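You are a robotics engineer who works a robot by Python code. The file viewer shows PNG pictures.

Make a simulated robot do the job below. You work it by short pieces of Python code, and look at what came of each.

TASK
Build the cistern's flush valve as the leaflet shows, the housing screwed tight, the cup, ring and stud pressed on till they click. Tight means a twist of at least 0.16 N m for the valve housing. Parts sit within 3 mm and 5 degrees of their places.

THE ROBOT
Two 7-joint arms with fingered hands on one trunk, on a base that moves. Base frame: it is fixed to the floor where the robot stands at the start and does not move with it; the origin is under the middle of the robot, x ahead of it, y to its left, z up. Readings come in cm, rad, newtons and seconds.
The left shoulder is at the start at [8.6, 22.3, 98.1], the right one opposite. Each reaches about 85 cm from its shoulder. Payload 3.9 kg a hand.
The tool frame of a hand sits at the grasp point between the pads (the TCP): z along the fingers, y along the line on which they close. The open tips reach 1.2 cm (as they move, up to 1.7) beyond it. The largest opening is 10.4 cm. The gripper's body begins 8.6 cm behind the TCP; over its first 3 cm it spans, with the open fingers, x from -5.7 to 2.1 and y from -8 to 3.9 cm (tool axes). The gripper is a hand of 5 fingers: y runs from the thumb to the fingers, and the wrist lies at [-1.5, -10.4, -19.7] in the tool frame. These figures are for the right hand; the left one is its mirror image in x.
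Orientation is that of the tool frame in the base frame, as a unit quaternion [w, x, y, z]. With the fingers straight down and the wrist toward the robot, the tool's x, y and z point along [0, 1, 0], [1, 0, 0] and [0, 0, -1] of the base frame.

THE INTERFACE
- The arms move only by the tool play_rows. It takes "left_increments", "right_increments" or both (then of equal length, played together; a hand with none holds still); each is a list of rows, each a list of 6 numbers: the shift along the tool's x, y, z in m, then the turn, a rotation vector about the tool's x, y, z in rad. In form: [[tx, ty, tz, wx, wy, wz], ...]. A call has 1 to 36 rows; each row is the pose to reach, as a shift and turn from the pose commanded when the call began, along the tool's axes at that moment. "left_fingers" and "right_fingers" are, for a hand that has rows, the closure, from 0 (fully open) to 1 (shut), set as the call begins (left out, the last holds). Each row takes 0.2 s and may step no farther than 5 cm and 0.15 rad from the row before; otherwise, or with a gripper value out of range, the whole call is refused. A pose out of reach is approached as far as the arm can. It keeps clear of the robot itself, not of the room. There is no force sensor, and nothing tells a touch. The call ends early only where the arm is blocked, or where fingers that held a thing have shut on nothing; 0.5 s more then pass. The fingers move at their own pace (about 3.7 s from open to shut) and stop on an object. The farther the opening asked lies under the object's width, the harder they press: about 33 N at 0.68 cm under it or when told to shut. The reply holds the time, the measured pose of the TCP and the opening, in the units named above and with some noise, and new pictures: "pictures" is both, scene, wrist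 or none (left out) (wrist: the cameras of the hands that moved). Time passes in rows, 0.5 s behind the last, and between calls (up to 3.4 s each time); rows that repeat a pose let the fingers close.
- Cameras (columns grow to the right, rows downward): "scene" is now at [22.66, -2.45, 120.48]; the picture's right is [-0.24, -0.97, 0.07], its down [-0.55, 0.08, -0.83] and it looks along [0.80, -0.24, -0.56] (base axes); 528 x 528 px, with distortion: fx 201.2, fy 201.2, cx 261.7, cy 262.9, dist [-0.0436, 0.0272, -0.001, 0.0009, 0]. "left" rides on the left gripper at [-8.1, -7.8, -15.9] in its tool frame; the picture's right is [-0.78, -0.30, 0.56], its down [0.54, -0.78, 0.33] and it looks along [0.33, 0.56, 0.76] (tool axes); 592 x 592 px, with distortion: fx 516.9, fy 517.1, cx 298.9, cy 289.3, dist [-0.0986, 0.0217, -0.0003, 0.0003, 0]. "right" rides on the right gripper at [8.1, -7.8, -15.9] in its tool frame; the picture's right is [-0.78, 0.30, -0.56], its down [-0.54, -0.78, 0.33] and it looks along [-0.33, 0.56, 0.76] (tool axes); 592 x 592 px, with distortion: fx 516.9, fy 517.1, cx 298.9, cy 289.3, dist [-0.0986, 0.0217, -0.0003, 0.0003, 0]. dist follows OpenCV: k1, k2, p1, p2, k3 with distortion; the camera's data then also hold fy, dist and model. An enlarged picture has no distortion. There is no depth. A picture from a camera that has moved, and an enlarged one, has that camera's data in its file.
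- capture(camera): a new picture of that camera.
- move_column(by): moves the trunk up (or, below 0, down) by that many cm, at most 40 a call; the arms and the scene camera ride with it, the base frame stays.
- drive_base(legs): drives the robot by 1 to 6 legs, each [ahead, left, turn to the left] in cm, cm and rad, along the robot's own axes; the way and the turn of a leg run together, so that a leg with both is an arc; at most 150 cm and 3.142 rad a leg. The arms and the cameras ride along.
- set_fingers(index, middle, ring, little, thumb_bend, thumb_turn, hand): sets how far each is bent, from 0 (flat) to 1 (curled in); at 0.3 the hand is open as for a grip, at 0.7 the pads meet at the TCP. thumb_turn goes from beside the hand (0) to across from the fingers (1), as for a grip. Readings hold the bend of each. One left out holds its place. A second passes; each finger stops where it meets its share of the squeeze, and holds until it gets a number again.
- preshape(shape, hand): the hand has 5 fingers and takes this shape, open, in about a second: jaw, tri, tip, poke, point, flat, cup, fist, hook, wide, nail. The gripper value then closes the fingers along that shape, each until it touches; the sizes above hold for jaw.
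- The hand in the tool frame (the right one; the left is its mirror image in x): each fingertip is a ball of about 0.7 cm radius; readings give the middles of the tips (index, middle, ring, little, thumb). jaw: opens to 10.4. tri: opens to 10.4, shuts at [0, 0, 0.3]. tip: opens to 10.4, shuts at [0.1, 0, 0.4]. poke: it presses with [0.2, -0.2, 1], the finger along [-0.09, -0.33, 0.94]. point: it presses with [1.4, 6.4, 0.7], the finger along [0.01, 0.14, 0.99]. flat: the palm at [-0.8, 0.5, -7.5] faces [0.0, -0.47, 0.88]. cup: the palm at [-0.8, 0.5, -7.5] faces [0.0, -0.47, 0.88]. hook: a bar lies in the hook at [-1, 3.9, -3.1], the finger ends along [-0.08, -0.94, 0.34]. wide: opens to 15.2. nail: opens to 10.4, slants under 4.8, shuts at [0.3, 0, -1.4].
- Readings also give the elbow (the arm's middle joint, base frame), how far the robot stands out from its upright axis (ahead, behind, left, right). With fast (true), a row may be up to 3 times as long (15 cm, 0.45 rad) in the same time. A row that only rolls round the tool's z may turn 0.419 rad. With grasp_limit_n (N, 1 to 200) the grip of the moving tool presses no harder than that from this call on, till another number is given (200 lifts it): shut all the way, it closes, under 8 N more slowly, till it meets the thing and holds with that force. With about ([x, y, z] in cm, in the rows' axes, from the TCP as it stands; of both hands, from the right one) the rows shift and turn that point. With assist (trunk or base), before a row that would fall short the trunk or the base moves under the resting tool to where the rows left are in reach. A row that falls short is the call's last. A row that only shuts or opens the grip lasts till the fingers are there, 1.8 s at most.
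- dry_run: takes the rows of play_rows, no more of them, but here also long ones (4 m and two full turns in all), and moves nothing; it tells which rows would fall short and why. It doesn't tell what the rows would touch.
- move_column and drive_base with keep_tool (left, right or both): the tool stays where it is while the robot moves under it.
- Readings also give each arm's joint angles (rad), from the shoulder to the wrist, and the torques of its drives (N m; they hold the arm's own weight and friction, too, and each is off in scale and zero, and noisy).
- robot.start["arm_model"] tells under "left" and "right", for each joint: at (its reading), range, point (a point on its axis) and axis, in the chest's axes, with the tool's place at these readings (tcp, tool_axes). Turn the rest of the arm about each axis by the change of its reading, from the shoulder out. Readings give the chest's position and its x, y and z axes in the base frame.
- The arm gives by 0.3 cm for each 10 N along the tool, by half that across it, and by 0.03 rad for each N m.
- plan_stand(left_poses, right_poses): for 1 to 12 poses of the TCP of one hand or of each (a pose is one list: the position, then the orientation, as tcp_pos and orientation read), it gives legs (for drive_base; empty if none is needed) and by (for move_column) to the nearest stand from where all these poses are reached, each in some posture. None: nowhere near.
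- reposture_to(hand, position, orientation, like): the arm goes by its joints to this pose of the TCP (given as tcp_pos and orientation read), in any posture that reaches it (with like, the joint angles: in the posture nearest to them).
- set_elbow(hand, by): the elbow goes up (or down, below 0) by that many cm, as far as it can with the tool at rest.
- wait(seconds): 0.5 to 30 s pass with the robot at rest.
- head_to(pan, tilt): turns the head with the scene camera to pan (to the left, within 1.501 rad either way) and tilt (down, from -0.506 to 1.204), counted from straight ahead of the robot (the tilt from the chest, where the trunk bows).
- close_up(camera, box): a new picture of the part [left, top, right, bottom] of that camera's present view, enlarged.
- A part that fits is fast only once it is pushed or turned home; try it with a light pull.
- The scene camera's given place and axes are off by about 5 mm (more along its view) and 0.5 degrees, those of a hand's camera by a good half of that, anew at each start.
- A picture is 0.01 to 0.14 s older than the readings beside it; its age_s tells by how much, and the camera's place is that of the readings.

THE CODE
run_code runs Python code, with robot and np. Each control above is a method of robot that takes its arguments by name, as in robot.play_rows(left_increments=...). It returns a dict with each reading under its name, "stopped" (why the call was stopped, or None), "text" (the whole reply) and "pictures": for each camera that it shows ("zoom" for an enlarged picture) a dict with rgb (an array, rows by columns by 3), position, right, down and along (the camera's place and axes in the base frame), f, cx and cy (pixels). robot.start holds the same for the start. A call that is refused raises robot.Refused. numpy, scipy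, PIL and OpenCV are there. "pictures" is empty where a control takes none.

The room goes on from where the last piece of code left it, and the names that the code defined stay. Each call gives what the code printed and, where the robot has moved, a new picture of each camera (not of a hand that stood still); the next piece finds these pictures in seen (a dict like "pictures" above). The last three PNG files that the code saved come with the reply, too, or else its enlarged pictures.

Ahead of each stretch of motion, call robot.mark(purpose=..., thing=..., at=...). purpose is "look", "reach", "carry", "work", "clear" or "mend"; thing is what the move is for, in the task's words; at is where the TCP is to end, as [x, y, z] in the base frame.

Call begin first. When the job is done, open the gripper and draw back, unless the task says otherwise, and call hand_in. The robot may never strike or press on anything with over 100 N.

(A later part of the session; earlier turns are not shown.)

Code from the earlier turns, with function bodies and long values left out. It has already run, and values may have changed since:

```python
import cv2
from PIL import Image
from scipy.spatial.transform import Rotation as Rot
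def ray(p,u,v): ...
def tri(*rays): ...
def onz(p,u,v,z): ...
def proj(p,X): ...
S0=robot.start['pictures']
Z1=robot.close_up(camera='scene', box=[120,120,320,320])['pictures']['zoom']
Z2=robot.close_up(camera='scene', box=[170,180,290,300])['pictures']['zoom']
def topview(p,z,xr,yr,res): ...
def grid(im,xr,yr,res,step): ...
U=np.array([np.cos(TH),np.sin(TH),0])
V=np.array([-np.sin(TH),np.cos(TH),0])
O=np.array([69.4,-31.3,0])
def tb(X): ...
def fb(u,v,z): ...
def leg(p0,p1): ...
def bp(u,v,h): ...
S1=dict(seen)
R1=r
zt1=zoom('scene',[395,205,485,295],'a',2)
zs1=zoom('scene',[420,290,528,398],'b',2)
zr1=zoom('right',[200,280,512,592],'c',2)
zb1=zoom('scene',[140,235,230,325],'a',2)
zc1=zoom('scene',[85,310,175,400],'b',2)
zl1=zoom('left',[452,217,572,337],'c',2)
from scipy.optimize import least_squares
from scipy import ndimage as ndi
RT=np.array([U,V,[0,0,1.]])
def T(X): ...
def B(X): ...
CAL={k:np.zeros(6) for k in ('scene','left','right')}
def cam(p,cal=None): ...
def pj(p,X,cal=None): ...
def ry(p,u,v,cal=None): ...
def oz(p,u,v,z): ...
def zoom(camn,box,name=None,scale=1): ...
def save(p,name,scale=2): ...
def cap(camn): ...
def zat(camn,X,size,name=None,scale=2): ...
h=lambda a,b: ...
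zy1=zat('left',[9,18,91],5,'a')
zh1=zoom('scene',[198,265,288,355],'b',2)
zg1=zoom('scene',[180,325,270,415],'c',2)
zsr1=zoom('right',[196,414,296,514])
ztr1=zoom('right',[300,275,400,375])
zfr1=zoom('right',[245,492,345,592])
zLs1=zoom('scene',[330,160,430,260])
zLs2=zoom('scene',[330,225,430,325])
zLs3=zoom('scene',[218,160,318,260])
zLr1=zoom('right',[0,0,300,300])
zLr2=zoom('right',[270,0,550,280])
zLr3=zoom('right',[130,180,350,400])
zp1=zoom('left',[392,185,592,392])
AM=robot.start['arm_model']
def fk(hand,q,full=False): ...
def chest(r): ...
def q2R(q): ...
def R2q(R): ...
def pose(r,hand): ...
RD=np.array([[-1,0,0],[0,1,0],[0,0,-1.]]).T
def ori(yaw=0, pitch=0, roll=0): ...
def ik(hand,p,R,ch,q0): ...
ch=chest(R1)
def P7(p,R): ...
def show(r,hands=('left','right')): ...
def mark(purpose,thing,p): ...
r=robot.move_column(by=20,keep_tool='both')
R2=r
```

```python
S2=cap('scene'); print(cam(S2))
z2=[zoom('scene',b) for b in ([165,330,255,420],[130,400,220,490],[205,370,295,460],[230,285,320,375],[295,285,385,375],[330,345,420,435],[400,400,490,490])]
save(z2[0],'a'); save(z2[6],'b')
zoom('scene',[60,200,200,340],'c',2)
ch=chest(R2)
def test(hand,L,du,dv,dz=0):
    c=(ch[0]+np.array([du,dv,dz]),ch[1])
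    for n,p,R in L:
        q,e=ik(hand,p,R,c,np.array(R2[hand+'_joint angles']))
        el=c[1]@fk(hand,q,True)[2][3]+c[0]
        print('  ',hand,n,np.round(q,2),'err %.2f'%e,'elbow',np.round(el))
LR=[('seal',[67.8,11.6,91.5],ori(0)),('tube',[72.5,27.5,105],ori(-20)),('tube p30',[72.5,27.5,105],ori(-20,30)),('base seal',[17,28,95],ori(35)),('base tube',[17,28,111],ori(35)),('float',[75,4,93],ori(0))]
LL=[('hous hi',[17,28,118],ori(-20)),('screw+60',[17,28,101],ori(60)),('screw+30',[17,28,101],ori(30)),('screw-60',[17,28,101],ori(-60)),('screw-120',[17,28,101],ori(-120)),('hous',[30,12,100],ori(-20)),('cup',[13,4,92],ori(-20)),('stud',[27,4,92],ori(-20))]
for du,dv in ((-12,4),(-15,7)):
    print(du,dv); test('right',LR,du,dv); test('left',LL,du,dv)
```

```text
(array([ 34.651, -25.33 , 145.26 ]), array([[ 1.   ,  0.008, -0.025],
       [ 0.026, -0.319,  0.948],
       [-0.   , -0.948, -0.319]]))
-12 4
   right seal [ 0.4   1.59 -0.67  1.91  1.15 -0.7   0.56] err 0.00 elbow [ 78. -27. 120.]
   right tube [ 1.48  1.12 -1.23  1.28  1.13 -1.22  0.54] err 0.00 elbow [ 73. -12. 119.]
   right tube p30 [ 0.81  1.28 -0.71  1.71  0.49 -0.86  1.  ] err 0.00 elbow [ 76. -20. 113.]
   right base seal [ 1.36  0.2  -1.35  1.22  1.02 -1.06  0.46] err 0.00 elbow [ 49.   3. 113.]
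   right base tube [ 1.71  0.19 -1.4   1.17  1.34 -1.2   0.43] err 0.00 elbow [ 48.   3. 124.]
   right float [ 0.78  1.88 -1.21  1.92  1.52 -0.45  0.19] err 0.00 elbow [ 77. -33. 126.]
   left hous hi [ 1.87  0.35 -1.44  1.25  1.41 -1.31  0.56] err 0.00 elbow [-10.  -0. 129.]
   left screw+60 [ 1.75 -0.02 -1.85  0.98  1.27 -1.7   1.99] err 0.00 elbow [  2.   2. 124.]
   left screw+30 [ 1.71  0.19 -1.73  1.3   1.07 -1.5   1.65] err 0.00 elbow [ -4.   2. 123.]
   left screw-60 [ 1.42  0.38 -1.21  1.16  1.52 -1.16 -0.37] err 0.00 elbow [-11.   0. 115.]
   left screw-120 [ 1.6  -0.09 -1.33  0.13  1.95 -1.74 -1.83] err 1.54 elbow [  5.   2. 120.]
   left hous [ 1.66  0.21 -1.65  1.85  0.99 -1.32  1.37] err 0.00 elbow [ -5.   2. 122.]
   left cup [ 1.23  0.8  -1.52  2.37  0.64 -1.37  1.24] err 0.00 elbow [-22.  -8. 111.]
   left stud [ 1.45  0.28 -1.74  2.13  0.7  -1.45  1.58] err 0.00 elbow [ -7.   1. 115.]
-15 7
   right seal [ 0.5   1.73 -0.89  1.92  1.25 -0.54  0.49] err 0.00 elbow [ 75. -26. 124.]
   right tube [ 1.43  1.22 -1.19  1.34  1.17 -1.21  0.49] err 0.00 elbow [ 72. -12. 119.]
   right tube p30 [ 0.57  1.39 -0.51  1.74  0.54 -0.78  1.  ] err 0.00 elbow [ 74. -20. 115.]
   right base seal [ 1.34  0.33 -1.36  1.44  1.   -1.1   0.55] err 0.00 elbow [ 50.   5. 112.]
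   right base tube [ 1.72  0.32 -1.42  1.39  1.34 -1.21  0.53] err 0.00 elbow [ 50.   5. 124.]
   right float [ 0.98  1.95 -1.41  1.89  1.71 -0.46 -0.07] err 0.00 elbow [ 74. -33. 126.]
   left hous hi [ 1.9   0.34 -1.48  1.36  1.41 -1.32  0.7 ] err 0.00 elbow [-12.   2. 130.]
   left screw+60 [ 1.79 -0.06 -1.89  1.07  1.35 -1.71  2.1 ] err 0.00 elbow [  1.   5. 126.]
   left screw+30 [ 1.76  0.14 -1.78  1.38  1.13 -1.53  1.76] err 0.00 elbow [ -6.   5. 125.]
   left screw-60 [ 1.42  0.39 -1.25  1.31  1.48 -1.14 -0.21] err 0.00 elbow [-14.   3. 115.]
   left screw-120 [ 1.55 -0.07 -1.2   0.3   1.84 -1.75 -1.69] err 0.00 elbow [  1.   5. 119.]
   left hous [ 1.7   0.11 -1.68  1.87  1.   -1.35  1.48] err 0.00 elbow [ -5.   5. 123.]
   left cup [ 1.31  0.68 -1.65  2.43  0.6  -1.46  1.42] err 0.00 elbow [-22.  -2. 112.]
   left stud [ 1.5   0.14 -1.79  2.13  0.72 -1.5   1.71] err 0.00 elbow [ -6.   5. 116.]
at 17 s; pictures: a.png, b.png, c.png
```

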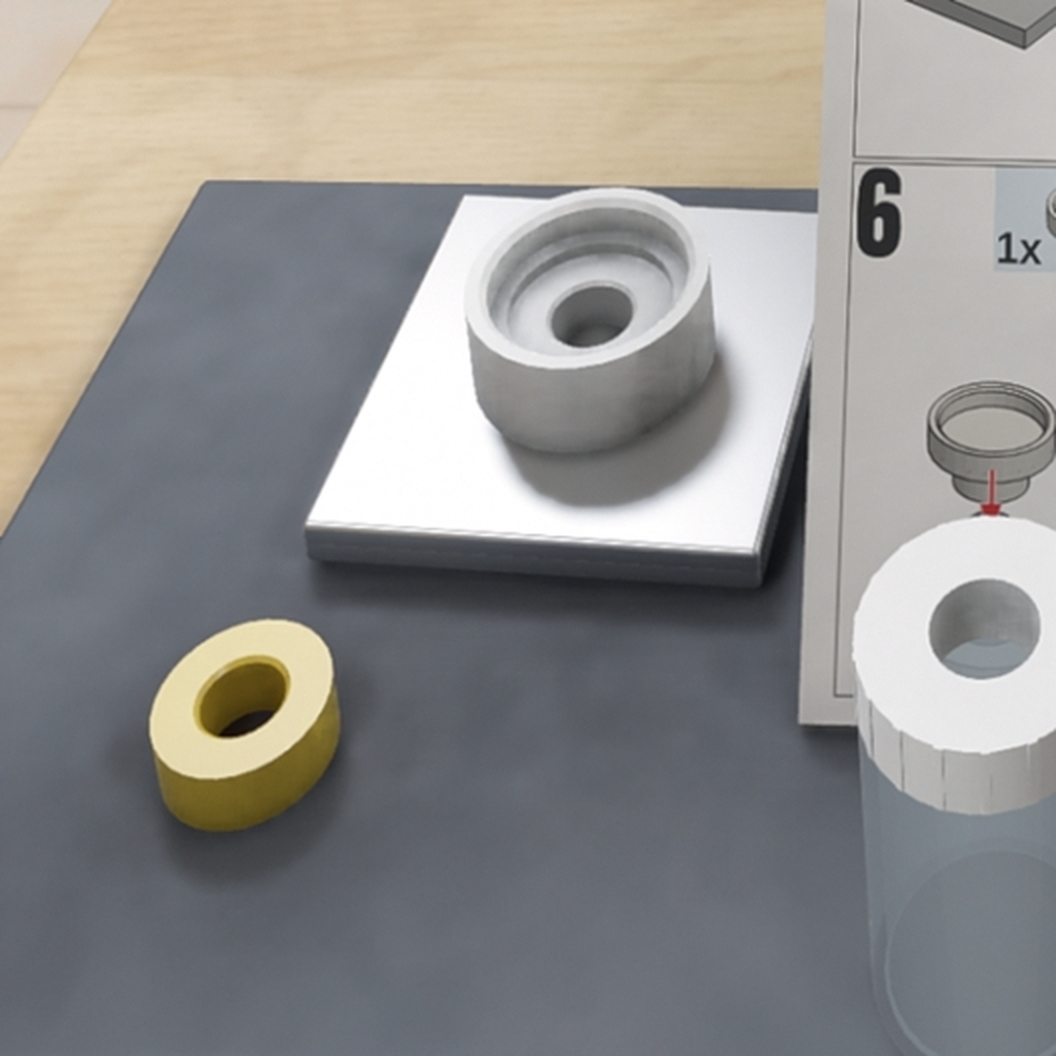

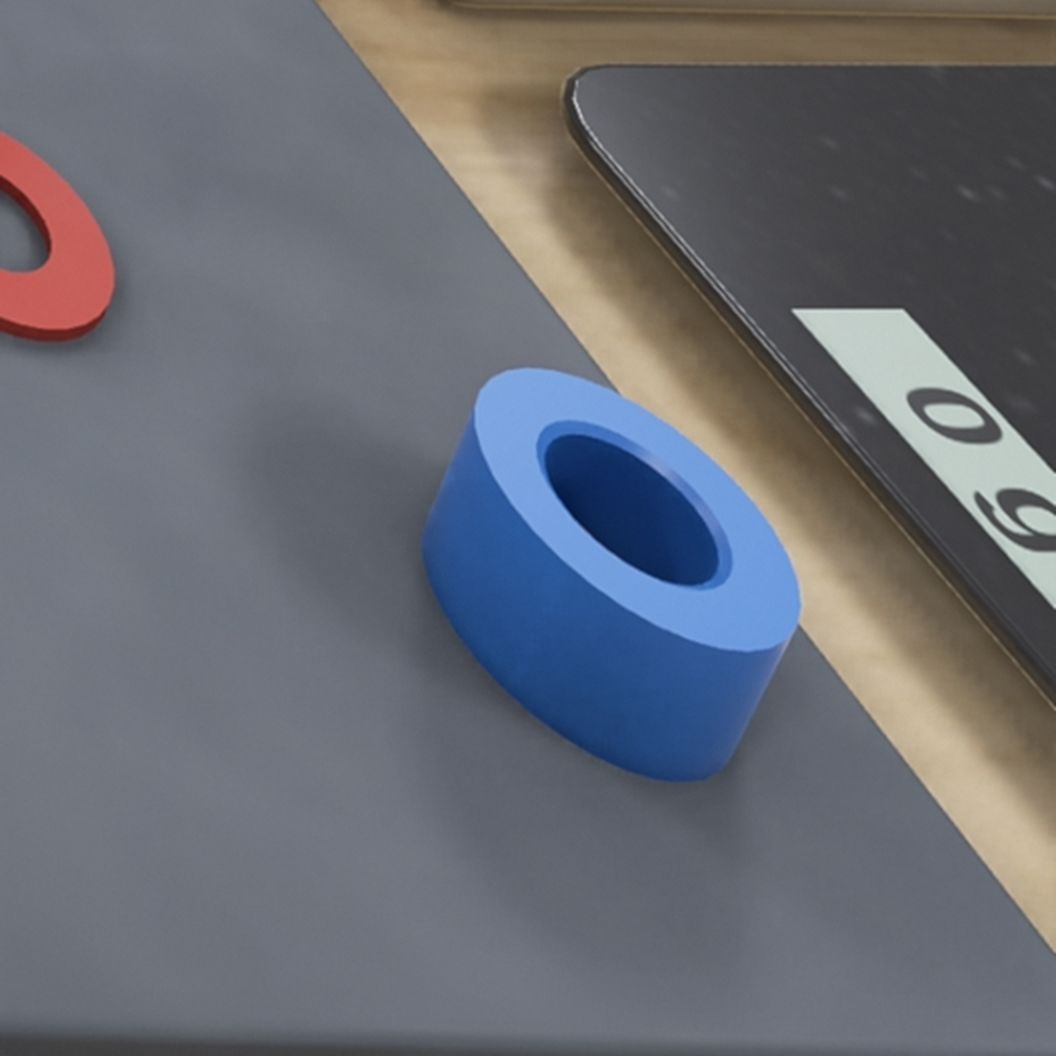

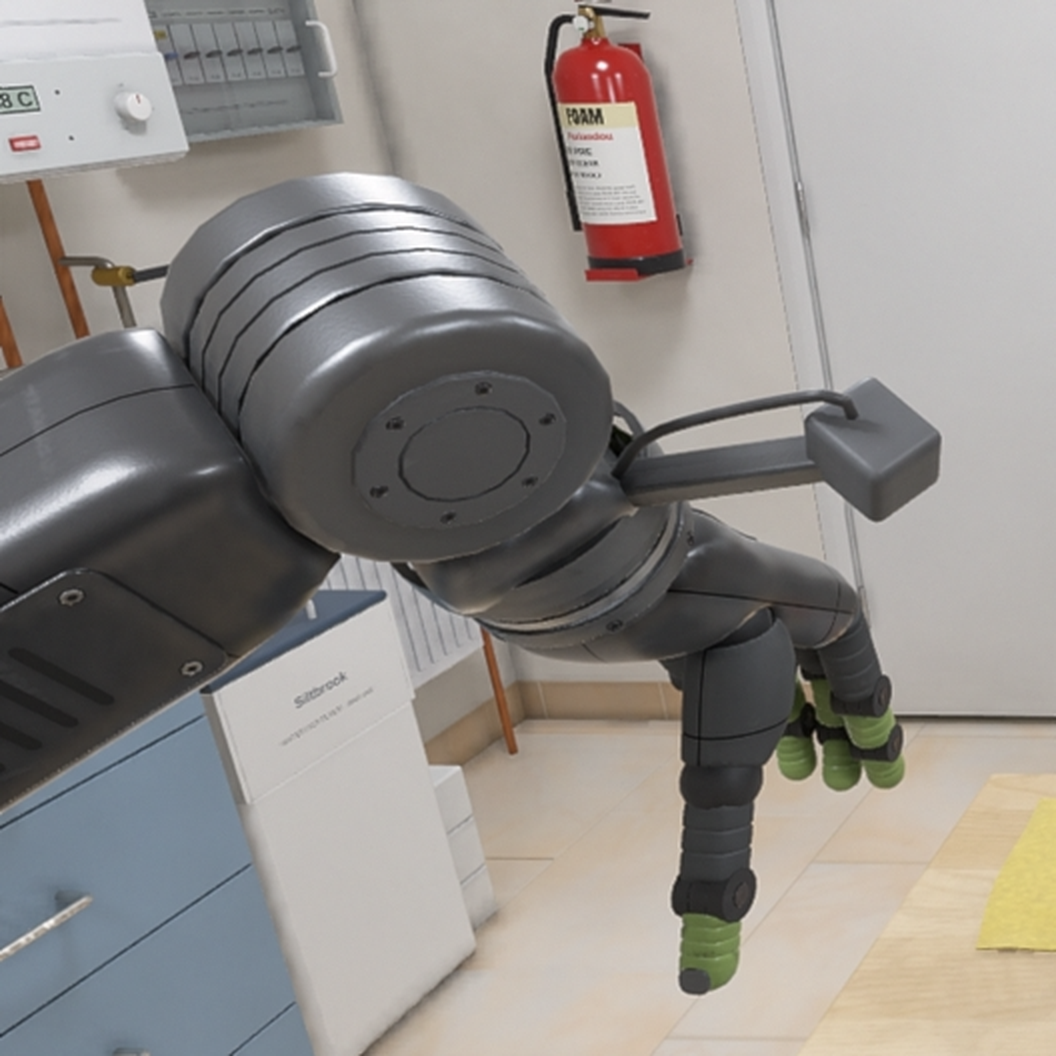

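```python
mark('reach','red seal of the flush valve',[67.8,11.6,91.5])
r=robot.drive_base(legs=[[4,14,0]],keep_tool='right')
print(r['stopped'],r.get('cut short'))
r=robot.head_to(pan=-0.2,tilt=0.7); show(r); R3=r
```

```text
None None
t 21.3 stopped None {}
left [ -5.18   20.898 117.04 ] ypr [ 1.52 -0.09  0.14] w 10.36 jaw bend [0.3, 0.3, 0.3, 0.3, 0.3, 0.97]
  tips [[-0.59, 5.86, 0.29], [1.07, 5.84, 0.42], [2.81, 5.98, 0.03], [4.33, 5.69, -1.85], [0.02, -5.93, 0.22]]
  q [1.7, 0.857, -1.171, 1.693, 1.227, -1.588, 0.761] tau [14.71, 0.56, 5.39, -1.45, -0.6, 0.45, 0.02] elbow [-25.384  -8.695 123.12 ]
right [ 59.12    8.891 112.04 ] ypr [1.52 0.02 0.11] w 10.37 jaw bend [0.3, 0.3, 0.3, 0.3, 0.3, 0.97]
  tips [[0.63, 5.73, 0.3], [-1.06, 5.91, 0.39], [-2.84, 5.93, -0.1], [-4.32, 5.69, -1.89], [-0.1, -5.92, 0.16]]
  q [1.723, 1.525, -1.281, 2.089, 1.438, -1.386, 0.572] tau [6.09, -1.6, 6.71, -0.77, -0.35, 0.53, 0.05] elbow [ 75.772 -25.438 120.8  ]
chest [ 21.131 -34.063 119.93 ] [-0.395  0.918 -0.024] trunk [-31.4, 7.8] base [ 20.802 -31.789] 1.977
at 21 s; pictures: scene, left
```

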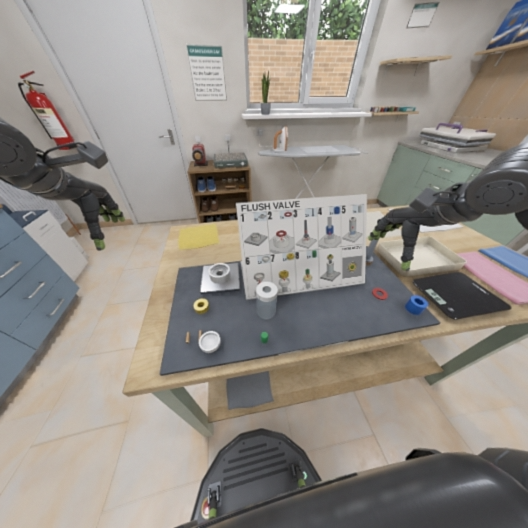

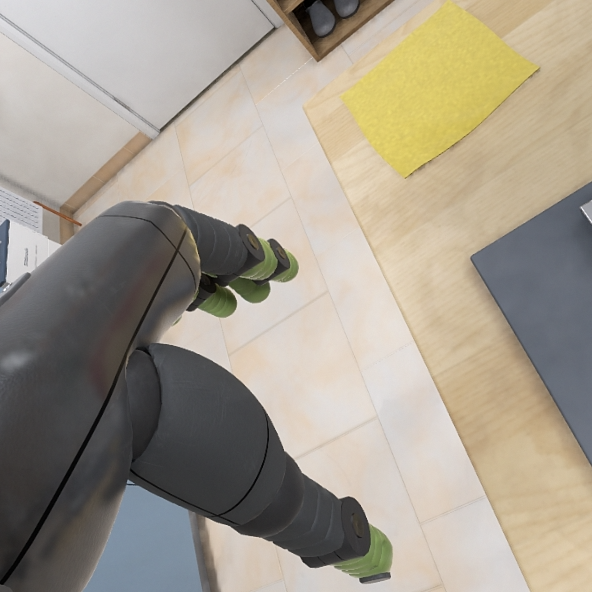

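```python
S3=cap('scene'); L3=cap('left'); Rr3=cap('right')
z3=[zoom('scene',b) for b in ([176,240,264,328],[180,275,268,363],[225,265,313,353],[232,195,320,283],[285,190,373,278],[290,225,378,313],[350,235,438,323])]
zr3=[zoom('right',b) for b in ([0,0,300,300],[270,0,550,280],[130,180,350,400],[196,414,296,514],[300,275,400,375],[245,492,345,592])]
for p in [zt1,zs1,zb1,zc1,zr1,zl1,zy1,zh1,zg1,zsr1,ztr1,zfr1,zLs1,zLs2,zLs3,zLr1,zLr2,zLr3,zp1]+list(S1.values()): p['st']=1; p['view']=p['cam']+'1'
for p in z2+[S2]: p['st']=1; p['view']='scene2'
for p in z3+zr3+[S3,L3,Rr3]: p['st']=2; p['view']=p['cam']+'3'
LO=np.array([25.0,31.7,116.0]); LX=np.array([1.,0,0]); LY=np.array([0,16.6-31.7,91.2-116.0]); LH=np.linalg.norm(LY); LY/=LH
LS=25
def rect(p):
    W,H=int(41*LS),int(LH*LS)
    a,b=np.meshgrid(np.arange(W)/LS,np.arange(H)/LS)
    X=LO+a.reshape(-1,1)*LX+b.reshape(-1,1)*LY
    o,R=cam(p); c=(X-o)@R
    uv=pj(p,X); uv[(c[:,2]<1)|(np.hypot(c[:,0],c[:,1])>1.8*c[:,2])]=-99
    uv=uv.reshape(H,W,2).astype('f4'); n=p['rgb'].shape
    m=(uv[...,0]>2)&(uv[...,1]>2)&(uv[...,0]<n[1]-3)&(uv[...,1]<n[0]-3)
    g=cv2.cvtColor(p['rgb'],cv2.COLOR_RGB2GRAY).astype('f4')
    return cv2.GaussianBlur(cv2.remap(g,uv[...,0],uv[...,1],cv2.INTER_CUBIC),(0,0),1.5),m
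TEM={}
HW=16
for ref in (zLs1,zLs2,zLs3):
    g,m=rect(ref); mm=cv2.erode(m.astype('u1'),np.ones((2*HW+3,2*HW+3)),borderValue=0)
    for x,y in cv2.goodFeaturesToTrack(g,40,0.05,45,mask=mm,blockSize=15)[:,0].astype(int):
        if all(np.hypot(x-a,y-b)>40 for a,b in TEM): TEM[(x,y)]=g[y-HW:y+HW+1,x-HW:x+HW+1].copy()
OBS=[]  # (picture, name, uv)
PT={}
def leafobs(p,S=45):
    g,m=rect(p); g=np.pad(g,S+HW,mode='edge'); m=np.pad(m,S+HW); out=[]
    for (x,y),t in TEM.items():
        sub=g[y:y+2*(S+HW)+1,x:x+2*(S+HW)+1]
        c=cv2.matchTemplate(sub,t,cv2.TM_CCOEFF_NORMED); j,i=np.unravel_index(c.argmax(),c.shape)
        if c[j,i]<0.96 or min(i,j)<1 or max(i,j)>2*S-1: continue
        if not m[y+j:y+j+2*HW+1,x+i:x+i+2*HW+1].all(): continue
        gx=(c[j,i+1]-c[j,i-1])/2; gy=(c[j+1,i]-c[j-1,i])/2
        hxy=(c[j+1,i+1]+c[j-1,i-1]-c[j+1,i-1]-c[j-1,i+1])/4
        d=-np.linalg.solve([[c[j,i+1]+c[j,i-1]-2*c[j,i],hxy],[hxy,c[j+1,i]+c[j-1,i]-2*c[j,i]]],[gx,gy])
        out.append((x,y,i-S+d[0],j-S+d[1]))
    out=np.array(out).reshape(-1,4)
    if len(out)>=5:
        Hm,inl=cv2.findHomography(out[:,:2],out[:,:2]+out[:,2:],cv2.RANSAC,1.5); out=out[inl[:,0]>0]
    else: return 0
    for x,y,dx,dy in out:
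        n='L%d_%d'%(x,y); PT.setdefault(n,LO+x/LS*LX+y/LS*LY)
        OBS.append((p,n,pj(p,LO+(x+dx)/LS*LX+(y+dy)/LS*LY)[0]))
    return len(out)
print(len(TEM),[leafobs(p) for p in [zLs1,zLs2,zLs3,zLr1,zLr2,zLr3]+z2[3:6]+z3[3:6]+zr3[:3]])
save(z3[0],'a');save(z3[2],'b');save(z3[6],'c')
```

```text
71 [26, 21, 32, 17, 11, 10, 34, 29, 12, 33, 39, 29, 17, 11, 10]
at 21 s; pictures: a.png, b.png, c.png
```

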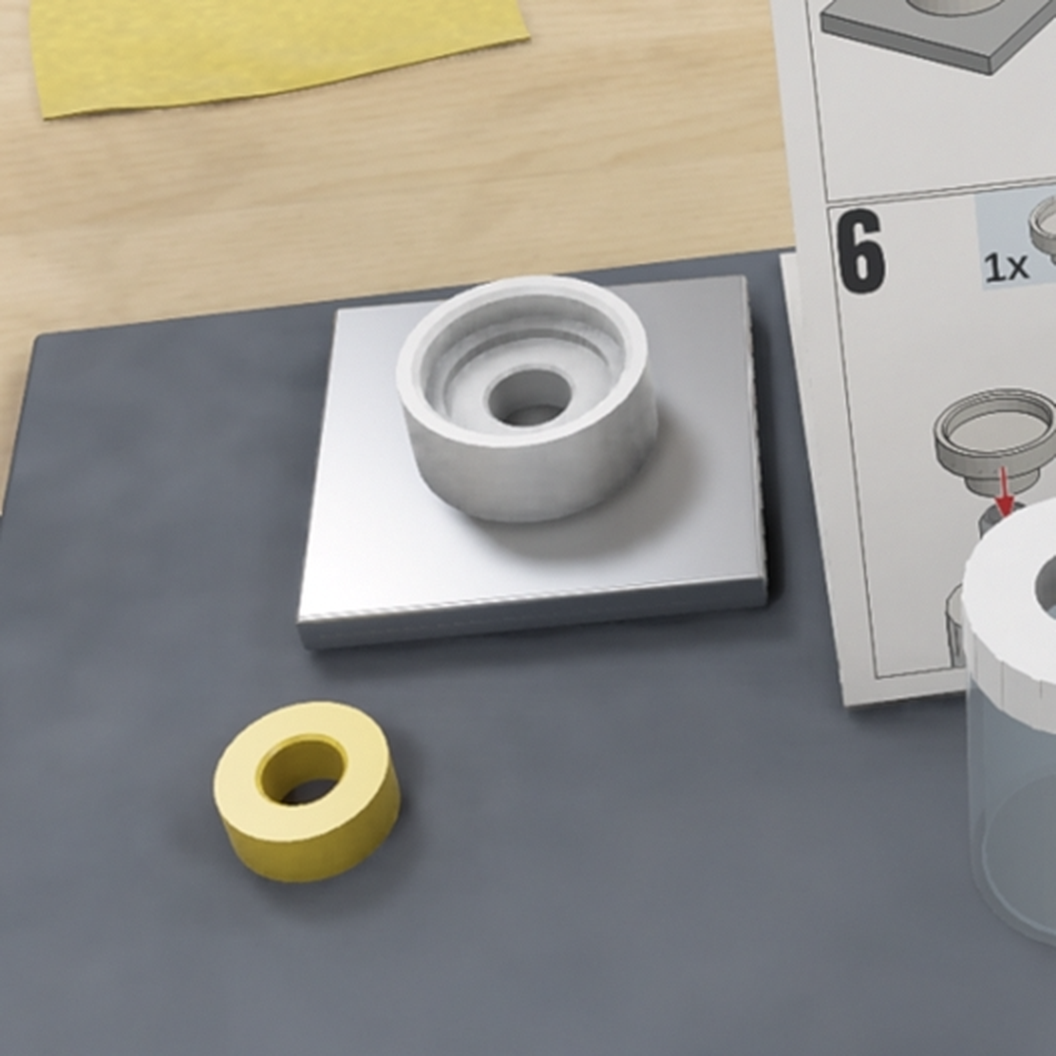

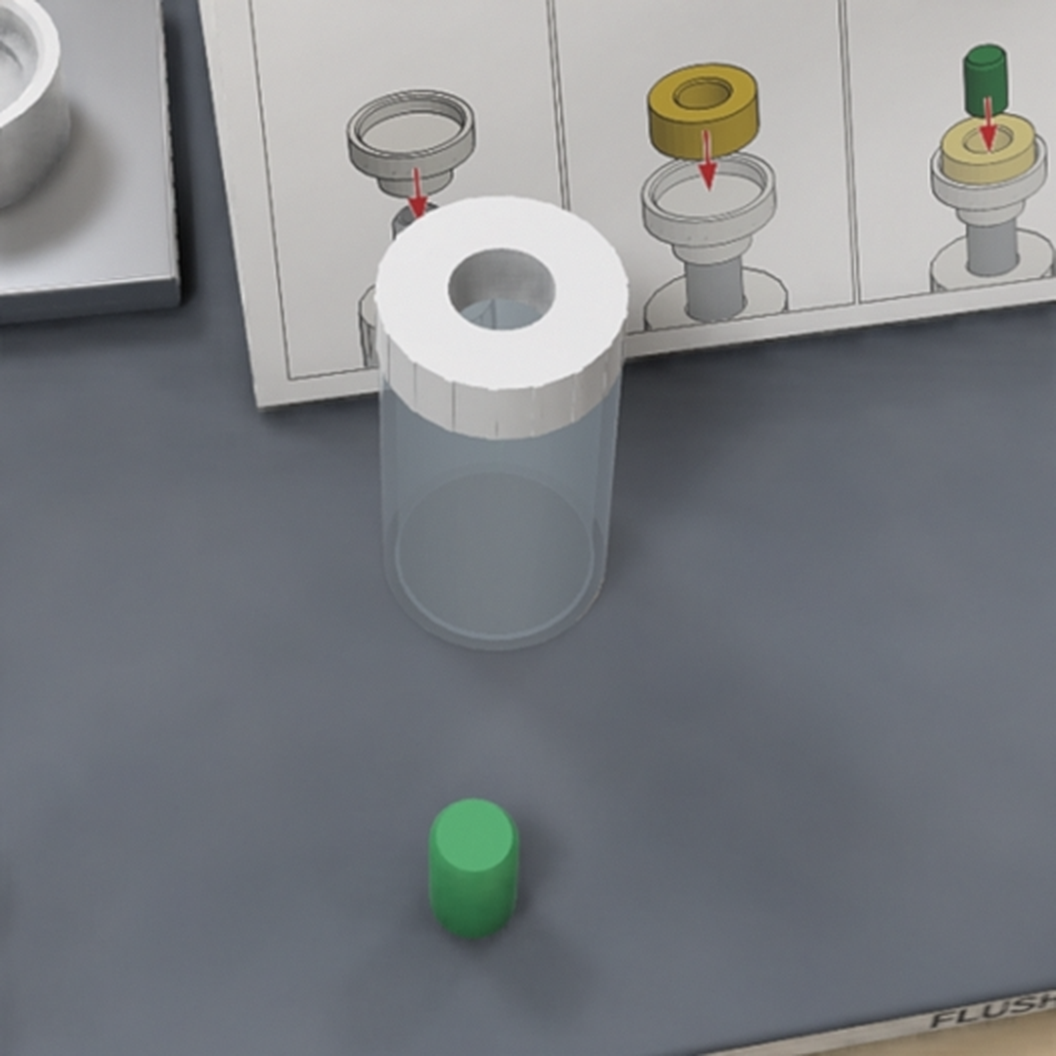

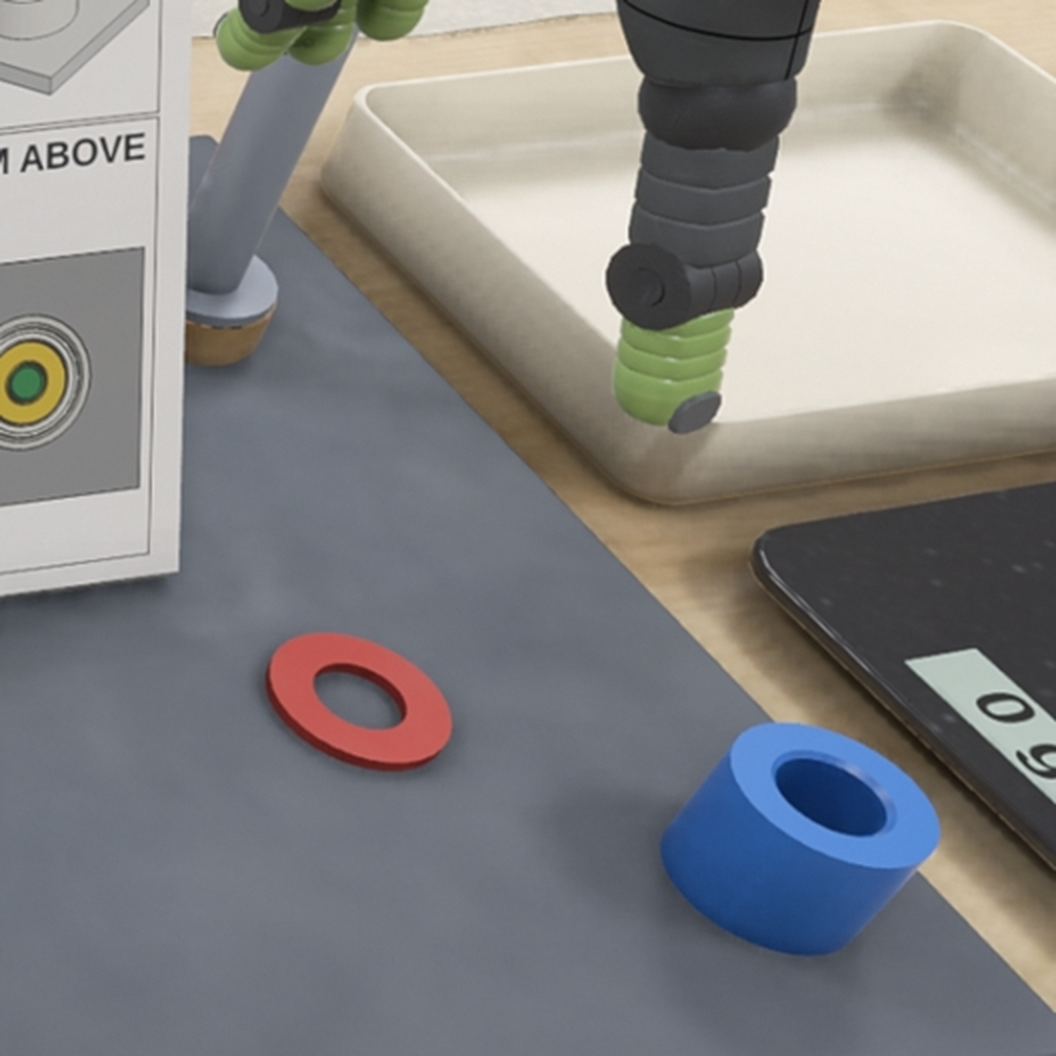

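```python
FE={'gray':lambda a:a.mean(2),'red':lambda a:a[...,0],'green':lambda a:a[...,1],'blue':lambda a:a[...,2],'rg':lambda a:a[...,0]-a[...,1]}
def feat(p,fe): return FE[fe](p['rgb'].astype('f4'))
def samp(g,uv): return ndi.map_coordinates(g,[uv[:,1],uv[:,0]],order=1,mode='nearest')
def circ(c,r,n=120,Rm=None,a0=0,a1=360):
    a=np.radians(np.linspace(a0,a1,n,endpoint=False)); d=np.stack([np.cos(a),np.sin(a),0*a],1)
    if Rm is not None: d=d@Rm.T
    return np.array(c)+r*d
def fitc(p,c,r,fe='gray',sign=1,S=1.2,dr=0.06,Rm=None,arc=(0,360),verbose=False,win=3.0):
    # sign=+1: brighter inside. fits a circle in the plane through c
    Rm=np.eye(3) if Rm is None else Rm
    g=ndi.gaussian_filter(feat(p,fe),0.8); c=np.array(c,float); N=p['rgb'].shape
    if S>0:
        res=0.025; n=int((r*(1+dr)+S)/res)+8
        a,b=np.meshgrid(np.arange(-n,n+1)*res,np.arange(-n,n+1)*res)
        im=samp(g,pj(p,c+a.reshape(-1,1)*Rm[:,0]+b.reshape(-1,1)*Rm[:,1])).reshape(a.shape)
        gx=ndi.gaussian_filter(im,1.2,order=(0,1)); gy=ndi.gaussian_filter(im,1.2,order=(1,0)); mg=np.hypot(gx,gy)+4
        gx=(gx/mg).astype('f4');gy=(gy/mg).astype('f4'); best=(-1e9,)
        k=int(r*(1+dr)/res)+5; ka,kb=np.meshgrid(np.arange(-k,k+1)*res,np.arange(-k,k+1)*res); kr=np.hypot(ka,kb)+1e-9
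        am=((np.degrees(np.arctan2(kb,ka))-arc[0])%360)<=arc[1]-arc[0]
        for rr in np.arange(r*(1-dr),r*(1+dr)+1e-6,0.02):
            w=np.exp(-((kr-rr)/res)**2/2)*am; w/=w.sum()
            s=-sign*(cv2.matchTemplate(gx,(w*ka/kr).astype('f4'),cv2.TM_CCORR)+cv2.matchTemplate(gy,(w*kb/kr).astype('f4'),cv2.TM_CCORR))
            j,i=np.unravel_index(s.argmax(),s.shape)
            if s[j,i]>best[0]: best=(s[j,i],(i+k-n)*res,(j+k-n)*res,rr)
        c=c+best[1]*Rm[:,0]+best[2]*Rm[:,1]; r=best[3]
    for it in range(3):
        D=circ([0,0,0],1,160,Rm,*arc); E=[];W=[]
        for d in D:
            uv=pj(p,[c+r*d,c+r*d+0.01*np.cross(Rm[:,2],d),c+(r+.01)*d]); t=uv[1]-uv[0]; nn=np.array([t[1],-t[0]]); nn/=np.linalg.norm(nn)
            sc_=(uv[2]-uv[0])@nn/0.01
            if sc_<0: nn=-nn; sc_=-sc_
            if not(5<uv[0,0]<N[1]-6 and 5<uv[0,1]<N[0]-6): continue
            s=np.arange(-win,win+.01,0.1); q=uv[0]+s[:,None]*nn
            gr=sign*(samp(g,q-nn)-samp(g,q+nn)); i=gr.argmax()
            if 0<i<len(s)-1 and gr[i]>2:
                w=np.clip(gr-0.7*gr[i],0,None)*(abs(s-s[i])<2); E.append(c+(r+(w@s)/w.sum()/sc_)*d); W.append(sc_)
        E=np.array(E);W=np.array(W); e2=(E-c)@Rm[:,:2]
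        so=least_squares(lambda x:W*(np.hypot(*(e2-x[:2]).T)-(x[2] if dr>0 else r)),[0,0,r],loss='cauchy',f_scale=0.6)
        c=c+Rm[:,:2]@so.x[:2]; r=so.x[2] if dr>0 else r
    info=dict(c=c,r=r,n=int((abs(so.fun)<1).sum()),rms=float(np.median(abs(so.fun))),uv=pj(p,c)[0],ang=r/np.linalg.norm(c-cam(p)[0]),E=pj(p,E[abs(so.fun)<1.5]))
    if verbose: print(p.get('view',p['cam']),c,'r %.3f n %d med %.2f'%(r,info['n'],info['rms']))
    return info
ANG=[]
def addc(n,p,c,r,fe='gray',sign=1,**k):
    print(n,end=' '); i=fitc(p,c,r,fe,sign,verbose=True,**k)
    if i['n']>50: OBS.append((p,n,i['uv'])); PT.setdefault(n,i['c']); ANG.append((p,n,i['ang']))
    return i
for p in (zb1,zl1,z2[0],z3[0]): addc('base',p,[17,28.2,94.2],3.3,dr=0.08)
for p in (zb1,zy1,z2[0],z3[0]): addc('ring',p,[10.8,17,91.5],2.05,'red',dr=0.1)
for p in (zc1,z2[1],z3[1]): addc('cup',p,[13.2,4.8,93],2.6,dr=0.1,S=2)
for p in (zg1,z2[2],z3[2]): addc('stud',p,[27.5,3.8,92.6],0.75,'green',dr=0.1,S=2)
for p in (zh1,z2[2],z3[2]): addc('hous',p,[30,12,99.6],2.6,dr=0.1,S=2)
for p in (zs1,zsr1,z2[5],z3[6],zr3[3]): addc('seal',p,[67.8,11.6,91],2.2,'red',dr=0.1)
for p in (zfr1,z2[6],z3[6],zr3[5]): addc('float',p,[74.6,4.7,94.2],2.1,'green',dr=0.1,S=1.5)
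```

```text
base scene1 [17.205 28.589 94.2  ] r 3.548 n 147 med 0.14
base left1 [16.63  28.148 94.2  ] r 3.538 n 116 med 0.25
base scene2 [17.132 28.877 94.2  ] r 3.578 n 101 med 0.14
base scene3 [17.119 28.668 94.2  ] r 3.570 n 158 med 0.12
ring scene1 [11.2   17.055 91.5  ] r 2.158 n 160 med 0.07
ring left1 [10.513 16.753 91.5  ] r 2.158 n 134 med 0.21
ring scene2 [11.001 17.275 91.5  ] r 2.188 n 160 med 0.05
ring scene3 [10.97  17.088 91.5  ] r 2.182 n 160 med 0.07
cup scene1 [14.505  3.986 93.   ] r 2.592 n 158 med 0.13
cup scene2 [14.143  4.103 93.   ] r 2.650 n 156 med 0.10
cup scene3 [14.003  3.959 93.   ] r 2.642 n 153 med 0.08
stud scene1 [28.243  3.398 92.6  ] r 0.837 n 152 med 0.13
stud scene2 [28.21   3.486 92.6  ] r 0.856 n 146 med 0.11
stud scene3 [28.152  3.344 92.6  ] r 0.863 n 141 med 0.09
hous scene1 [30.417 12.801 99.6  ] r 2.915 n 150 med 0.20
hous scene2 [30.44  12.929 99.6  ] r 2.926 n 160 med 0.15
hous scene3 [30.484 12.763 99.6  ] r 2.924 n 158 med 0.13
seal scene1 [67.866 11.739 91.   ] r 2.260 n 160 med 0.14
seal right1 [67.894 11.582 91.   ] r 2.275 n 150 med 0.23
seal scene2 [68.643 11.953 91.   ] r 2.308 n 160 med 0.08
seal scene3 [68.302 11.873 91.   ] r 2.306 n 160 med 0.11
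seal right3 [67.915 11.66  91.   ] r 2.285 n 159 med 0.24
float right1 [74.63   4.533 94.2  ] r 2.210 n 64 med 0.22
float scene2 [75.488  4.885 94.2  ] r 2.253 n 108 med 0.10
float scene3 [75.19   4.815 94.2  ] r 2.253 n 132 med 0.09
float right3 [74.682  4.575 94.2  ] r 2.219 n 66 med 0.23
at 21 s; pictures: none, as the robot has not moved
```

```python
from scipy.sparse import lil_matrix
STO={0:np.zeros(3),1:np.zeros(3),2:np.zeros(3)}
VO={}
def nomcam(p):
    if 'nom' not in p: p['nom']=cam(p,{p['cam']:np.zeros(6)})
    return p['nom']
def camdir(p,uv):
    K=np.array([[p['f'],0,p['cx']],[0,p.get('fy',p['f']),p['cy']],[0,0,1.]])
    d=p.get('dist'); d=np.zeros(5) if d is None else np.array(d,float)
    x=cv2.undistortPointsIter(np.array([[uv]],float),K,d,None,None,(3,100,1e-9))[0,0]
    w=np.array([x[0],x[1],1]); return w/np.linalg.norm(w)
def BA(sv=(0.0006,0.03),verbose=True):
    names=[n for n in PT if len({p['view'] for p,m,_ in OBS if m==n})>=2]
    ob=[o for o in OBS if o[1] in names]; an=[o for o in ANG if o[1] in names]
    views=sorted({o[0]['view'] for o in ob}); cams=['scene','left','right']; rn=sorted({o[1] for o in an})
    def pack(L): return (np.array([nomcam(o[0])[0] for o in L]),np.array([nomcam(o[0])[1] for o in L]),np.array([cams.index(o[0]['cam']) for o in L]),np.array([views.index(o[0]['view']) for o in L]),np.array([o[0]['st'] for o in L]),np.array([names.index(o[1]) for o in L]))
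    A=pack(ob); A2=pack(an); D=np.array([camdir(o[0],o[2]) for o in ob]); AG=np.array([o[2] for o in an]); ri=np.array([rn.index(o[1]) for o in an])
    nv=len(views);npt=len(names)
    def un(x): return x[:18].reshape(3,6),np.r_[x[18:24],0,0,0].reshape(3,3),x[24:24+6*nv].reshape(nv,6),x[24+6*nv:24+6*nv+3*npt].reshape(npt,3),x[24+6*nv+3*npt:]
    def cc(A,C,St,Vw,P):
        o,R,ci,vi,si,pi=A; X=P[pi]; c0=np.array([30,-33,0])
        X=Rot.from_rotvec(np.outer(St[si,2],[0,0,1])).apply(X-c0)+c0+np.c_[St[si,:2],0*si]
        d=C[ci]+Vw[vi]; y=np.einsum('nij,ni->nj',R,X-o)-d[:,3:]
        return Rot.from_rotvec(-d[:,:3]).apply(y)
    def f(x):
        C,St,Vw,P,Rr=un(x)
        y=cc(A,C,St,Vw,P); y/=np.linalg.norm(y,axis=1)[:,None]
        y2=np.linalg.norm(cc(A2,C,St,Vw,P),axis=1)
        return np.r_[((y-D)/0.0003).ravel(),(Rr[ri]/y2-AG)/0.0002,(C/np.array([[.008]*3+[.4,.4,.7],[.005]*3+[.25,.25,.4],[.005]*3+[.25,.25,.4]])).ravel(),(St[:2]/np.array([[2,2,.03],[.2,.2,.004]])).ravel(),(Vw/np.array([sv[0]]*3+[sv[1]]*3)).ravel()]
    x0=np.r_[np.concatenate([CAL[c] for c in cams]),np.zeros(6+6*nv),np.concatenate([PT[n] for n in names]),np.full(len(rn),2.)]
    s=least_squares(f,x0,x_scale='jac'); s=least_squares(f,s.x,x_scale='jac',loss='soft_l1',f_scale=2,max_nfev=20)
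    C,St,Vw,P,Rr=un(s.x); sd=un(np.sqrt(np.diag(np.linalg.inv(s.jac.T@s.jac))))
    for i,c in enumerate(cams): CAL[c]=C[i].copy(); print(c,np.degrees(C[i,:3]),C[i,3:],'sd',np.degrees(sd[0][i,:3]),sd[0][i,3:])
    for i,n in enumerate(names): PT[n]=P[i].copy()
    for i,v in enumerate(views): VO[v]=Vw[i].copy()
    print('stands',St[:2].ravel(),'rms',np.sqrt(np.mean(s.fun[:3*len(ob)]**2)*1.5))
    if verbose:
        for i,v in enumerate(views): print(' ',v,np.degrees(Vw[i,:3]),Vw[i,3:])
    res=np.linalg.norm(s.fun[:3*len(ob)].reshape(-1,3),axis=1)
    for i,n in enumerate(names):
        if n[0]!='L': print(n,P[i],'sd',sd[3][i],'r %.3f'%Rr[rn.index(n)] if n in rn else '',np.round(res[A[5]==i],1))
Z2['st']=0;Z2['view']='scene0';Z1['st']=0;Z1['view']='scene0'
for k in S0: S0[k]['st']=0; S0[k]['view']=k+'0'
for p in (Z2,S0['right']):
    addc('ring',p,[9.2,17.8,92],2.16,'red'); addc('cup',p,[11.7,5.5,93.3],2.6); 
addc('base',Z2,[15,29,94.6],3.55,S=2.5); addc('hous',Z2,[28.4,13.1,100.2],2.9,S=3)
BA()
```

```text
ring scene0 [ 9.032 17.766 92.   ] r 2.141 n 160 med 0.08
cup scene0 [11.447  5.608 93.3  ] r 2.606 n 158 med 0.13
ring right0 [ 9.457 17.823 92.   ] r 2.167 n 160 med 0.07
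cup right0 [11.914  5.322 93.3  ] r 2.634 n 156 med 0.06
base scene0 [15.382 28.789 94.6  ] r 3.504 n 157 med 0.13
hous scene0 [ 28.448  13.    100.2  ] r 2.877 n 155 med 0.15
scene [-0.148 -0.15   0.087] [-0.488  0.185 -0.213] sd [0.059 0.09  0.087] [0.18  0.122 0.134]
left [ 0.09  -0.204  0.041] [-0.22  -0.078  0.12 ] sd [0.222 0.259 0.162] [0.201 0.186 0.184]
right [ 0.208  0.091 -0.329] [ 0.019 -0.01   0.613] sd [0.092 0.094 0.105] [0.17  0.133 0.154]
stands [ 0.426  0.236 -0.     0.08  -0.042  0.001] rms 0.24138473861341053
  left1 [ 0.001 -0.003  0.001] [-0.003 -0.001  0.001]
  right0 [ 0.015 -0.035 -0.003] [-0.029 -0.012 -0.013]
  right1 [-0.011  0.019  0.028] [ 0.073 -0.027 -0.033]
  right3 [-0.002  0.014 -0.029] [-0.021  0.046  0.068]
  scene0 [ 0.014  0.043 -0.001] [ 0.033 -0.011  0.009]
  scene1 [-0.01  -0.02  -0.013] [-0.02   0.005 -0.023]
  scene2 [ 0.006 -0.002  0.001] [0.006 0.005 0.004]
  scene3 [-0.011 -0.016  0.014] [-0.019  0.001  0.008]
base [16.303 28.765 93.746] sd [0.177 0.152 0.172] r 3.595 [0.4 0.4 0.5 0.1 0.1]
ring [10.06  17.25  90.858] sd [0.176 0.143 0.169] r 2.205 [0.7 0.4 0.2 0.2 1.  1.1]
cup [13.045  4.275 91.856] sd [0.175 0.131 0.165] r 2.705 [0.4 0.2 0.2 0.3 0.6]
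stud [27.456  3.364 91.956] sd [0.174 0.133 0.173] r 0.860 [0.2 0.6 0.3]
hous [29.753 12.538 99.442] sd [0.172 0.134 0.167] r 2.927 [0.4 0.6 0.2 0.4]
seal [68.728 12.516 89.438] sd [0.185 0.159 0.168] r 2.358 [0.5 0.2 0.6 0.7 0.5]
float [75.704  5.248 92.783] sd [0.191 0.16  0.17 ] r 2.289 [0.2 0.6 0.3 0.4]
at 21 s; pictures: none, as the robot has not moved
```

```python
def axis_in(p,n):
    uv=[o[2] for o in OBS if o[0] is p and o[1]==n][0]; return oz(p,*uv,PT[n][2])
def fitax(p,c,pts,lab=''):
    def f(x): return [np.linalg.norm((oz(p,*h(*q),x[0])-c)[:2])-x[1] for q in pts]
    s=least_squares(f,[c[2]-.5,2]); print(lab,'z %.2f (d %.2f) r %.3f'%(s.x[0],s.x[0]-c[2],s.x[1]),np.round(s.fun,2)); return s.x
c=axis_in(zl1,'base')
fitax(zl1,c,[(580,183),(138,590),(937,480),(510,892)],'chamfer top')
fitax(zl1,c,[(580,214),(169,590),(915,490),(520,876)],'chamfer bot')
fitax(zl1,c,[(600,258),(202,600),(330,350),(830,328)],'step outer')
fitax(zl1,c,[(590,312),(262,600),(865,560),(360,400)],'pocket top')
fitax(zl1,c,[(600,343),(283,600),(400,405),(780,397)],'pocket floor')
fitax(zl1,c,[(580,448),(403,605),(732,585),(555,742)],'hole top')
fitax(zl1,c,[(580,466),(420,608),(720,590),(560,733)],'hole ch')
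fitax(zl1,c,[(620,528),(464,665),(510,570)],'hole bottom')
fitax(zl1,c,[(1060,640),(600,1047),(950,900)],'base bottom')
c=axis_in(zs1,'seal')
fitax(zs1,c,[(290,359),(266,378),(427,443),(397,463)],'seal hole')
fitax(zs1,c,[(440,531),(184,370),(300,490)],'seal bottom')
c=axis_in(z2[6],'float')
fitax(z2[6],c,[(570,421),(537,452),(731,556),(693,589)],'float ch')
fitax(z2[6],c,[(578,434),(545,462),(719,553),(686,583)],'float hole')
fitax(z2[6],c,[(422,550),(680,781),(510,697)],'float bottom')
c=axis_in(zh1,'hous')
fitax(zh1,c,[(520,209),(424,270),(602,262),(505,323)],'hous hole')
fitax(zh1,c,[(510,509),(350,455),(690,440)],'cap bottom')
fitax(zh1,c,[(540,906),(725,745),(376,790)],'hous bottom')
fitax(zh1,c,[(540,880),(700,750),(398,765),(560,630)],'hous bottom in')
c=axis_in(zc1,'cup')
fitax(zc1,c,[(620,413),(730,490),(316,672),(420,756)],'cup ch')
fitax(zc1,c,[(615,426),(720,500),(332,672),(425,751)],'cup in')
fitax(zc1,c,[(630,455),(354,700),(470,515)],'cup floor')
fitax(zc1,c,[(440,831),(779,540),(650,755)],'cup wall bottom')
c=axis_in(zy1,'ring')
fitax(zy1,c,[(845,478),(676,645),(1046,670),(875,841)],'ring ch')
fitax(zy1,c,[(850,498),(699,648),(1030,672),(878,823)],'ring hole')
c=axis_in(zb1,'ring'); fitax(zb1,c,[(135,957),(317,825),(240,923)],'ring bottom')
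c=axis_in(zg1,'stud'); fitax(zg1,c,[(510,685),(597,600),(450,645),(570,660)],'stud bottom')
for p,pts in ((zt1,[(583,200),(755,215)]),):
    X=tri(ry(zt1,*h(372,825)),ry(zr1,*h(566,170)))[0]; print('flange',X)
    for q in pts+[(690,160),(345,660),(430,790),(473,850)]:
        o,d=ry(p,*h(*q)); t=((X-o)[:2]@d[:2])/(d[:2]@d[:2]); Y=o+t*d; print(q,Y,np.linalg.norm((Y-X)[:2]))
```

```text
chamfer top z 93.74 (d -0.00) r 3.168 [-0.  0.  0. -0.]
chamfer bot z 93.54 (d -0.21) r 2.969 [ 0.   -0.    0.01 -0.01]
step outer z 92.66 (d -1.09) r 2.971 [-0.02 -0.03  0.03  0.02]
pocket top z 92.64 (d -1.10) r 2.440 [ 0.01 -0.01  0.    0.  ]
pocket floor z 92.17 (d -1.57) r 2.382 [-0.03  0.    0.02  0.  ]
hole top z 92.23 (d -1.52) r 1.342 [ 0.01 -0.01 -0.    0.  ]
hole ch z 92.11 (d -1.63) r 1.224 [ 0. -0.  0.  0.]
hole bottom z 90.68 (d -3.06) r 1.205 [-0.  0.  0.]
base bottom z 90.55 (d -3.19) r 3.570 [ 0.   -0.02  0.01]
seal hole z 89.45 (d 0.02) r 1.205 [-0.01 -0.01  0.01  0.  ]
seal bottom z 89.04 (d -0.40) r 2.344 [ 0.01 -0.01 -0.  ]
float ch z 92.78 (d -0.01) r 1.369 [-0.  0.  0. -0.]
float hole z 92.67 (d -0.12) r 1.223 [-0.01  0.01  0.01 -0.01]
float bottom z 88.89 (d -3.89) r 2.258 [ 0.01 -0.02  0.01]
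hous hole z 99.45 (d 0.01) r 1.241 [-0.    0.    0.01 -0.01]
cap bottom z 97.65 (d -1.80) r 2.935 [-0.01 -0.03  0.04]
hous bottom z 120.62 (d 21.18) r 25.513 [-0.  0.  0.]
hous bottom in z 120.62 (d 21.18) r 25.513 [0. 0. 0. 0.]
cup ch z 91.81 (d -0.04) r 2.386 [ 0.    0.02 -0.01 -0.01]
cup in z 91.70 (d -0.15) r 2.252 [ 0.01  0.   -0.01  0.  ]
cup floor z 91.10 (d -0.76) r 2.212 [-0.  0.  0.]
cup wall bottom z 90.52 (d -1.33) r 2.645 [-0.02  0.01  0.01]
ring ch z 90.84 (d -0.02) r 1.173 [-0.  0. -0.  0.]
ring hole z 90.73 (d -0.13) r 1.052 [-0.  0. -0.  0.]
ring bottom z 89.15 (d -1.70) r 2.226 [ 0.05 -0.01 -0.04]
stud bottom z 89.14 (d -2.82) r 1.001 [-0.01  0.01 -0.01  0.01]
flange [72.839 27.845 91.513]
(583, 200) [ 71.777  28.814 104.747] 1.4382065260995422
(755, 215) [ 73.438  27.251 105.09 ] 0.842933493523382
(690, 160) [ 72.595  28.076 105.787] 0.3365595360587748
(345, 660) [71.795 28.799 94.791] 1.414584804449166
(430, 790) [73.437 27.252 92.636] 0.8424798499095446
(473, 850) [74.183 26.46  91.707] 1.929753651416625
at 21 s; pictures: none, as the robot has not moved
```

```python
from scipy.spatial.transform import Slerp
LAST={'r':R3}; CMD={hd:pose(R3,hd) for hd in ('left','right')}; LOG=[]
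def path(p0,R0,wps,speed=15,wspeed=0.5,rnd=3.0,n=None):
    P=[np.array(p0,float)]+[np.array(w[0],float) for w in wps]; Rs=[R0]
    for w in wps: Rs.append(Rs[-1] if w[1] is None else w[1])
    Rs=Rot.from_matrix(np.array(Rs))
    d=[max(np.linalg.norm(P[i+1]-P[i])/speed,(Rs[i].inv()*Rs[i+1]).magnitude()/wspeed,1e-3) for i in range(len(wps))]
    t=np.r_[0,np.cumsum(d)]; M=400; tt=np.linspace(0,t[-1],M)
    X=np.c_[np.array([np.interp(tt,t,np.array(P)[:,k]) for k in range(3)]).T,(Rs[0].inv()*Slerp(t,Rs)(tt)).as_rotvec()]
    if len(wps)>1 and rnd>0:
        k=int(min(rnd/speed/t[-1]*M,M-2)); 
        if k>0:
            Xp=np.r_[2*X[0]-X[k:0:-1],X,2*X[-1]-X[-2:-k-2:-1]]; X=ndi.uniform_filter1d(Xp,2*k+1,axis=0)[k:-k]
    if n is None: n=max(2,int(np.ceil(t[-1]/0.2*1.25))+1)
    v=np.minimum(1,np.minimum(np.arange(n)+.6,n-.4-np.arange(n))/max(1.5,min(4,n/4))); s=np.cumsum(v)/v.sum()*t[-1]
    Y=np.array([np.interp(s,tt,X[:,k]) for k in range(6)]).T
    return [(y[:3],R0@Rot.from_rotvec(y[3:]).as_matrix()) for y in Y]
def torows(p0,R0,L): return [[float(x) for x in np.r_[R0.T@(p-p0)/100,Rot.from_matrix(R0.T@R).as_rotvec()]] for p,R in L]
def play(Ls,fingers={},dry=False,quiet=False,**kw):
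    a={}
    for hd,L in Ls.items(): a[hd+'_increments']=torows(*CMD[hd],L)
    if dry:
        print(len(L),robot.dry_run(**a)['text']); return
    for hd,f in fingers.items():
        if f is not None: a[hd+'_fingers']=float(f)
    r=robot.play_rows(**a,**kw); LAST['r']=r; LOG.append(r)
    for hd,L in Ls.items():
        CMD[hd]=L[-1] if r['stopped'] is None else pose(r,hd)
    if not quiet:
        show(r,list(Ls))
        for hd in Ls: print('  meas-cmd',pose(r,hd)[0]-CMD[hd][0],np.degrees(Rot.from_matrix(pose(r,hd)[1]@CMD[hd][1].T).as_rotvec()))
    return r
def go(hd,wps,fingers=None,speed=15,wspeed=0.5,rnd=3.0,n=None,hold=0,pre=0,**kw):
    L=path(*CMD[hd],wps,speed,wspeed,rnd,n); L=[CMD[hd]]*pre+L+[L[-1]]*hold
    return play({hd:L},{hd:fingers},**kw)
seal=PT['seal'].copy()
mark('reach','red seal of the flush valve',seal)
r=robot.preshape(shape='nail',hand='right'); show(r,['right'])
r=go('right',[([seal[0],seal[1]-0.5,100],ori(-15)),([seal[0],seal[1],94],ori(-20))],fingers=0.45)
pa=zat('scene',[seal[0],seal[1],94],14,'a')
```

```text
t 22.2 stopped None {}
right [ 59.116   8.881 112.04 ] ypr [1.52 0.02 0.11] w 10.31 nail bend [0.31, 0.92, 0.92, 0.92, 0.3, 0.97]
  tips [[0.14, 5.83, 0.35], [-0.93, -0.38, -4.6], [-2.58, -0.85, -4.95], [-3.7, -0.85, -5.61], [-0.1, -5.92, 0.16]]
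  q [1.723, 1.527, -1.281, 2.089, 1.438, -1.388, 0.572] tau [6.39, -1.52, 6.71, -0.8, -0.32, 0.5, 0.02] elbow [ 75.772 -25.438 120.8  ]
chest [ 21.127 -34.073 119.93 ] [-0.395  0.918 -0.024] trunk [-31.4, 7.8] base [ 20.793 -31.785] 1.977
t 25.7 stopped None {"right joints allow a turn about the tool's z of": [2.443, -3.316]}
right [68.584 12.332 94.14 ] ypr [-19.62  -0.23   0.12] w 5.77 nail bend [0.52, 0.93, 0.95, 0.96, 0.38, 1.0]
  tips [[0.01, 3.6, -0.74], [-0.87, -0.28, -4.67], [-2.5, -0.73, -5.54], [-3.56, -0.77, -6.2], [0.03, -3.76, -0.82]]
  q [1.363, 1.555, -1.525, 1.913, 0.993, -0.956, 0.939] tau [6.29, 3.39, 7.4, 0.78, -0.48, 0.33, 0.09] elbow [ 75.722 -26.129 119.52 ]
chest [ 21.144 -34.058 119.93 ] [-0.395  0.918 -0.024] trunk [-31.4, 7.8] base [ 20.793 -31.785] 1.977
  meas-cmd [-0.144 -0.185  0.14 ] [-0.173  0.189  0.377]
at 26 s; pictures: scene, right, a.png
```

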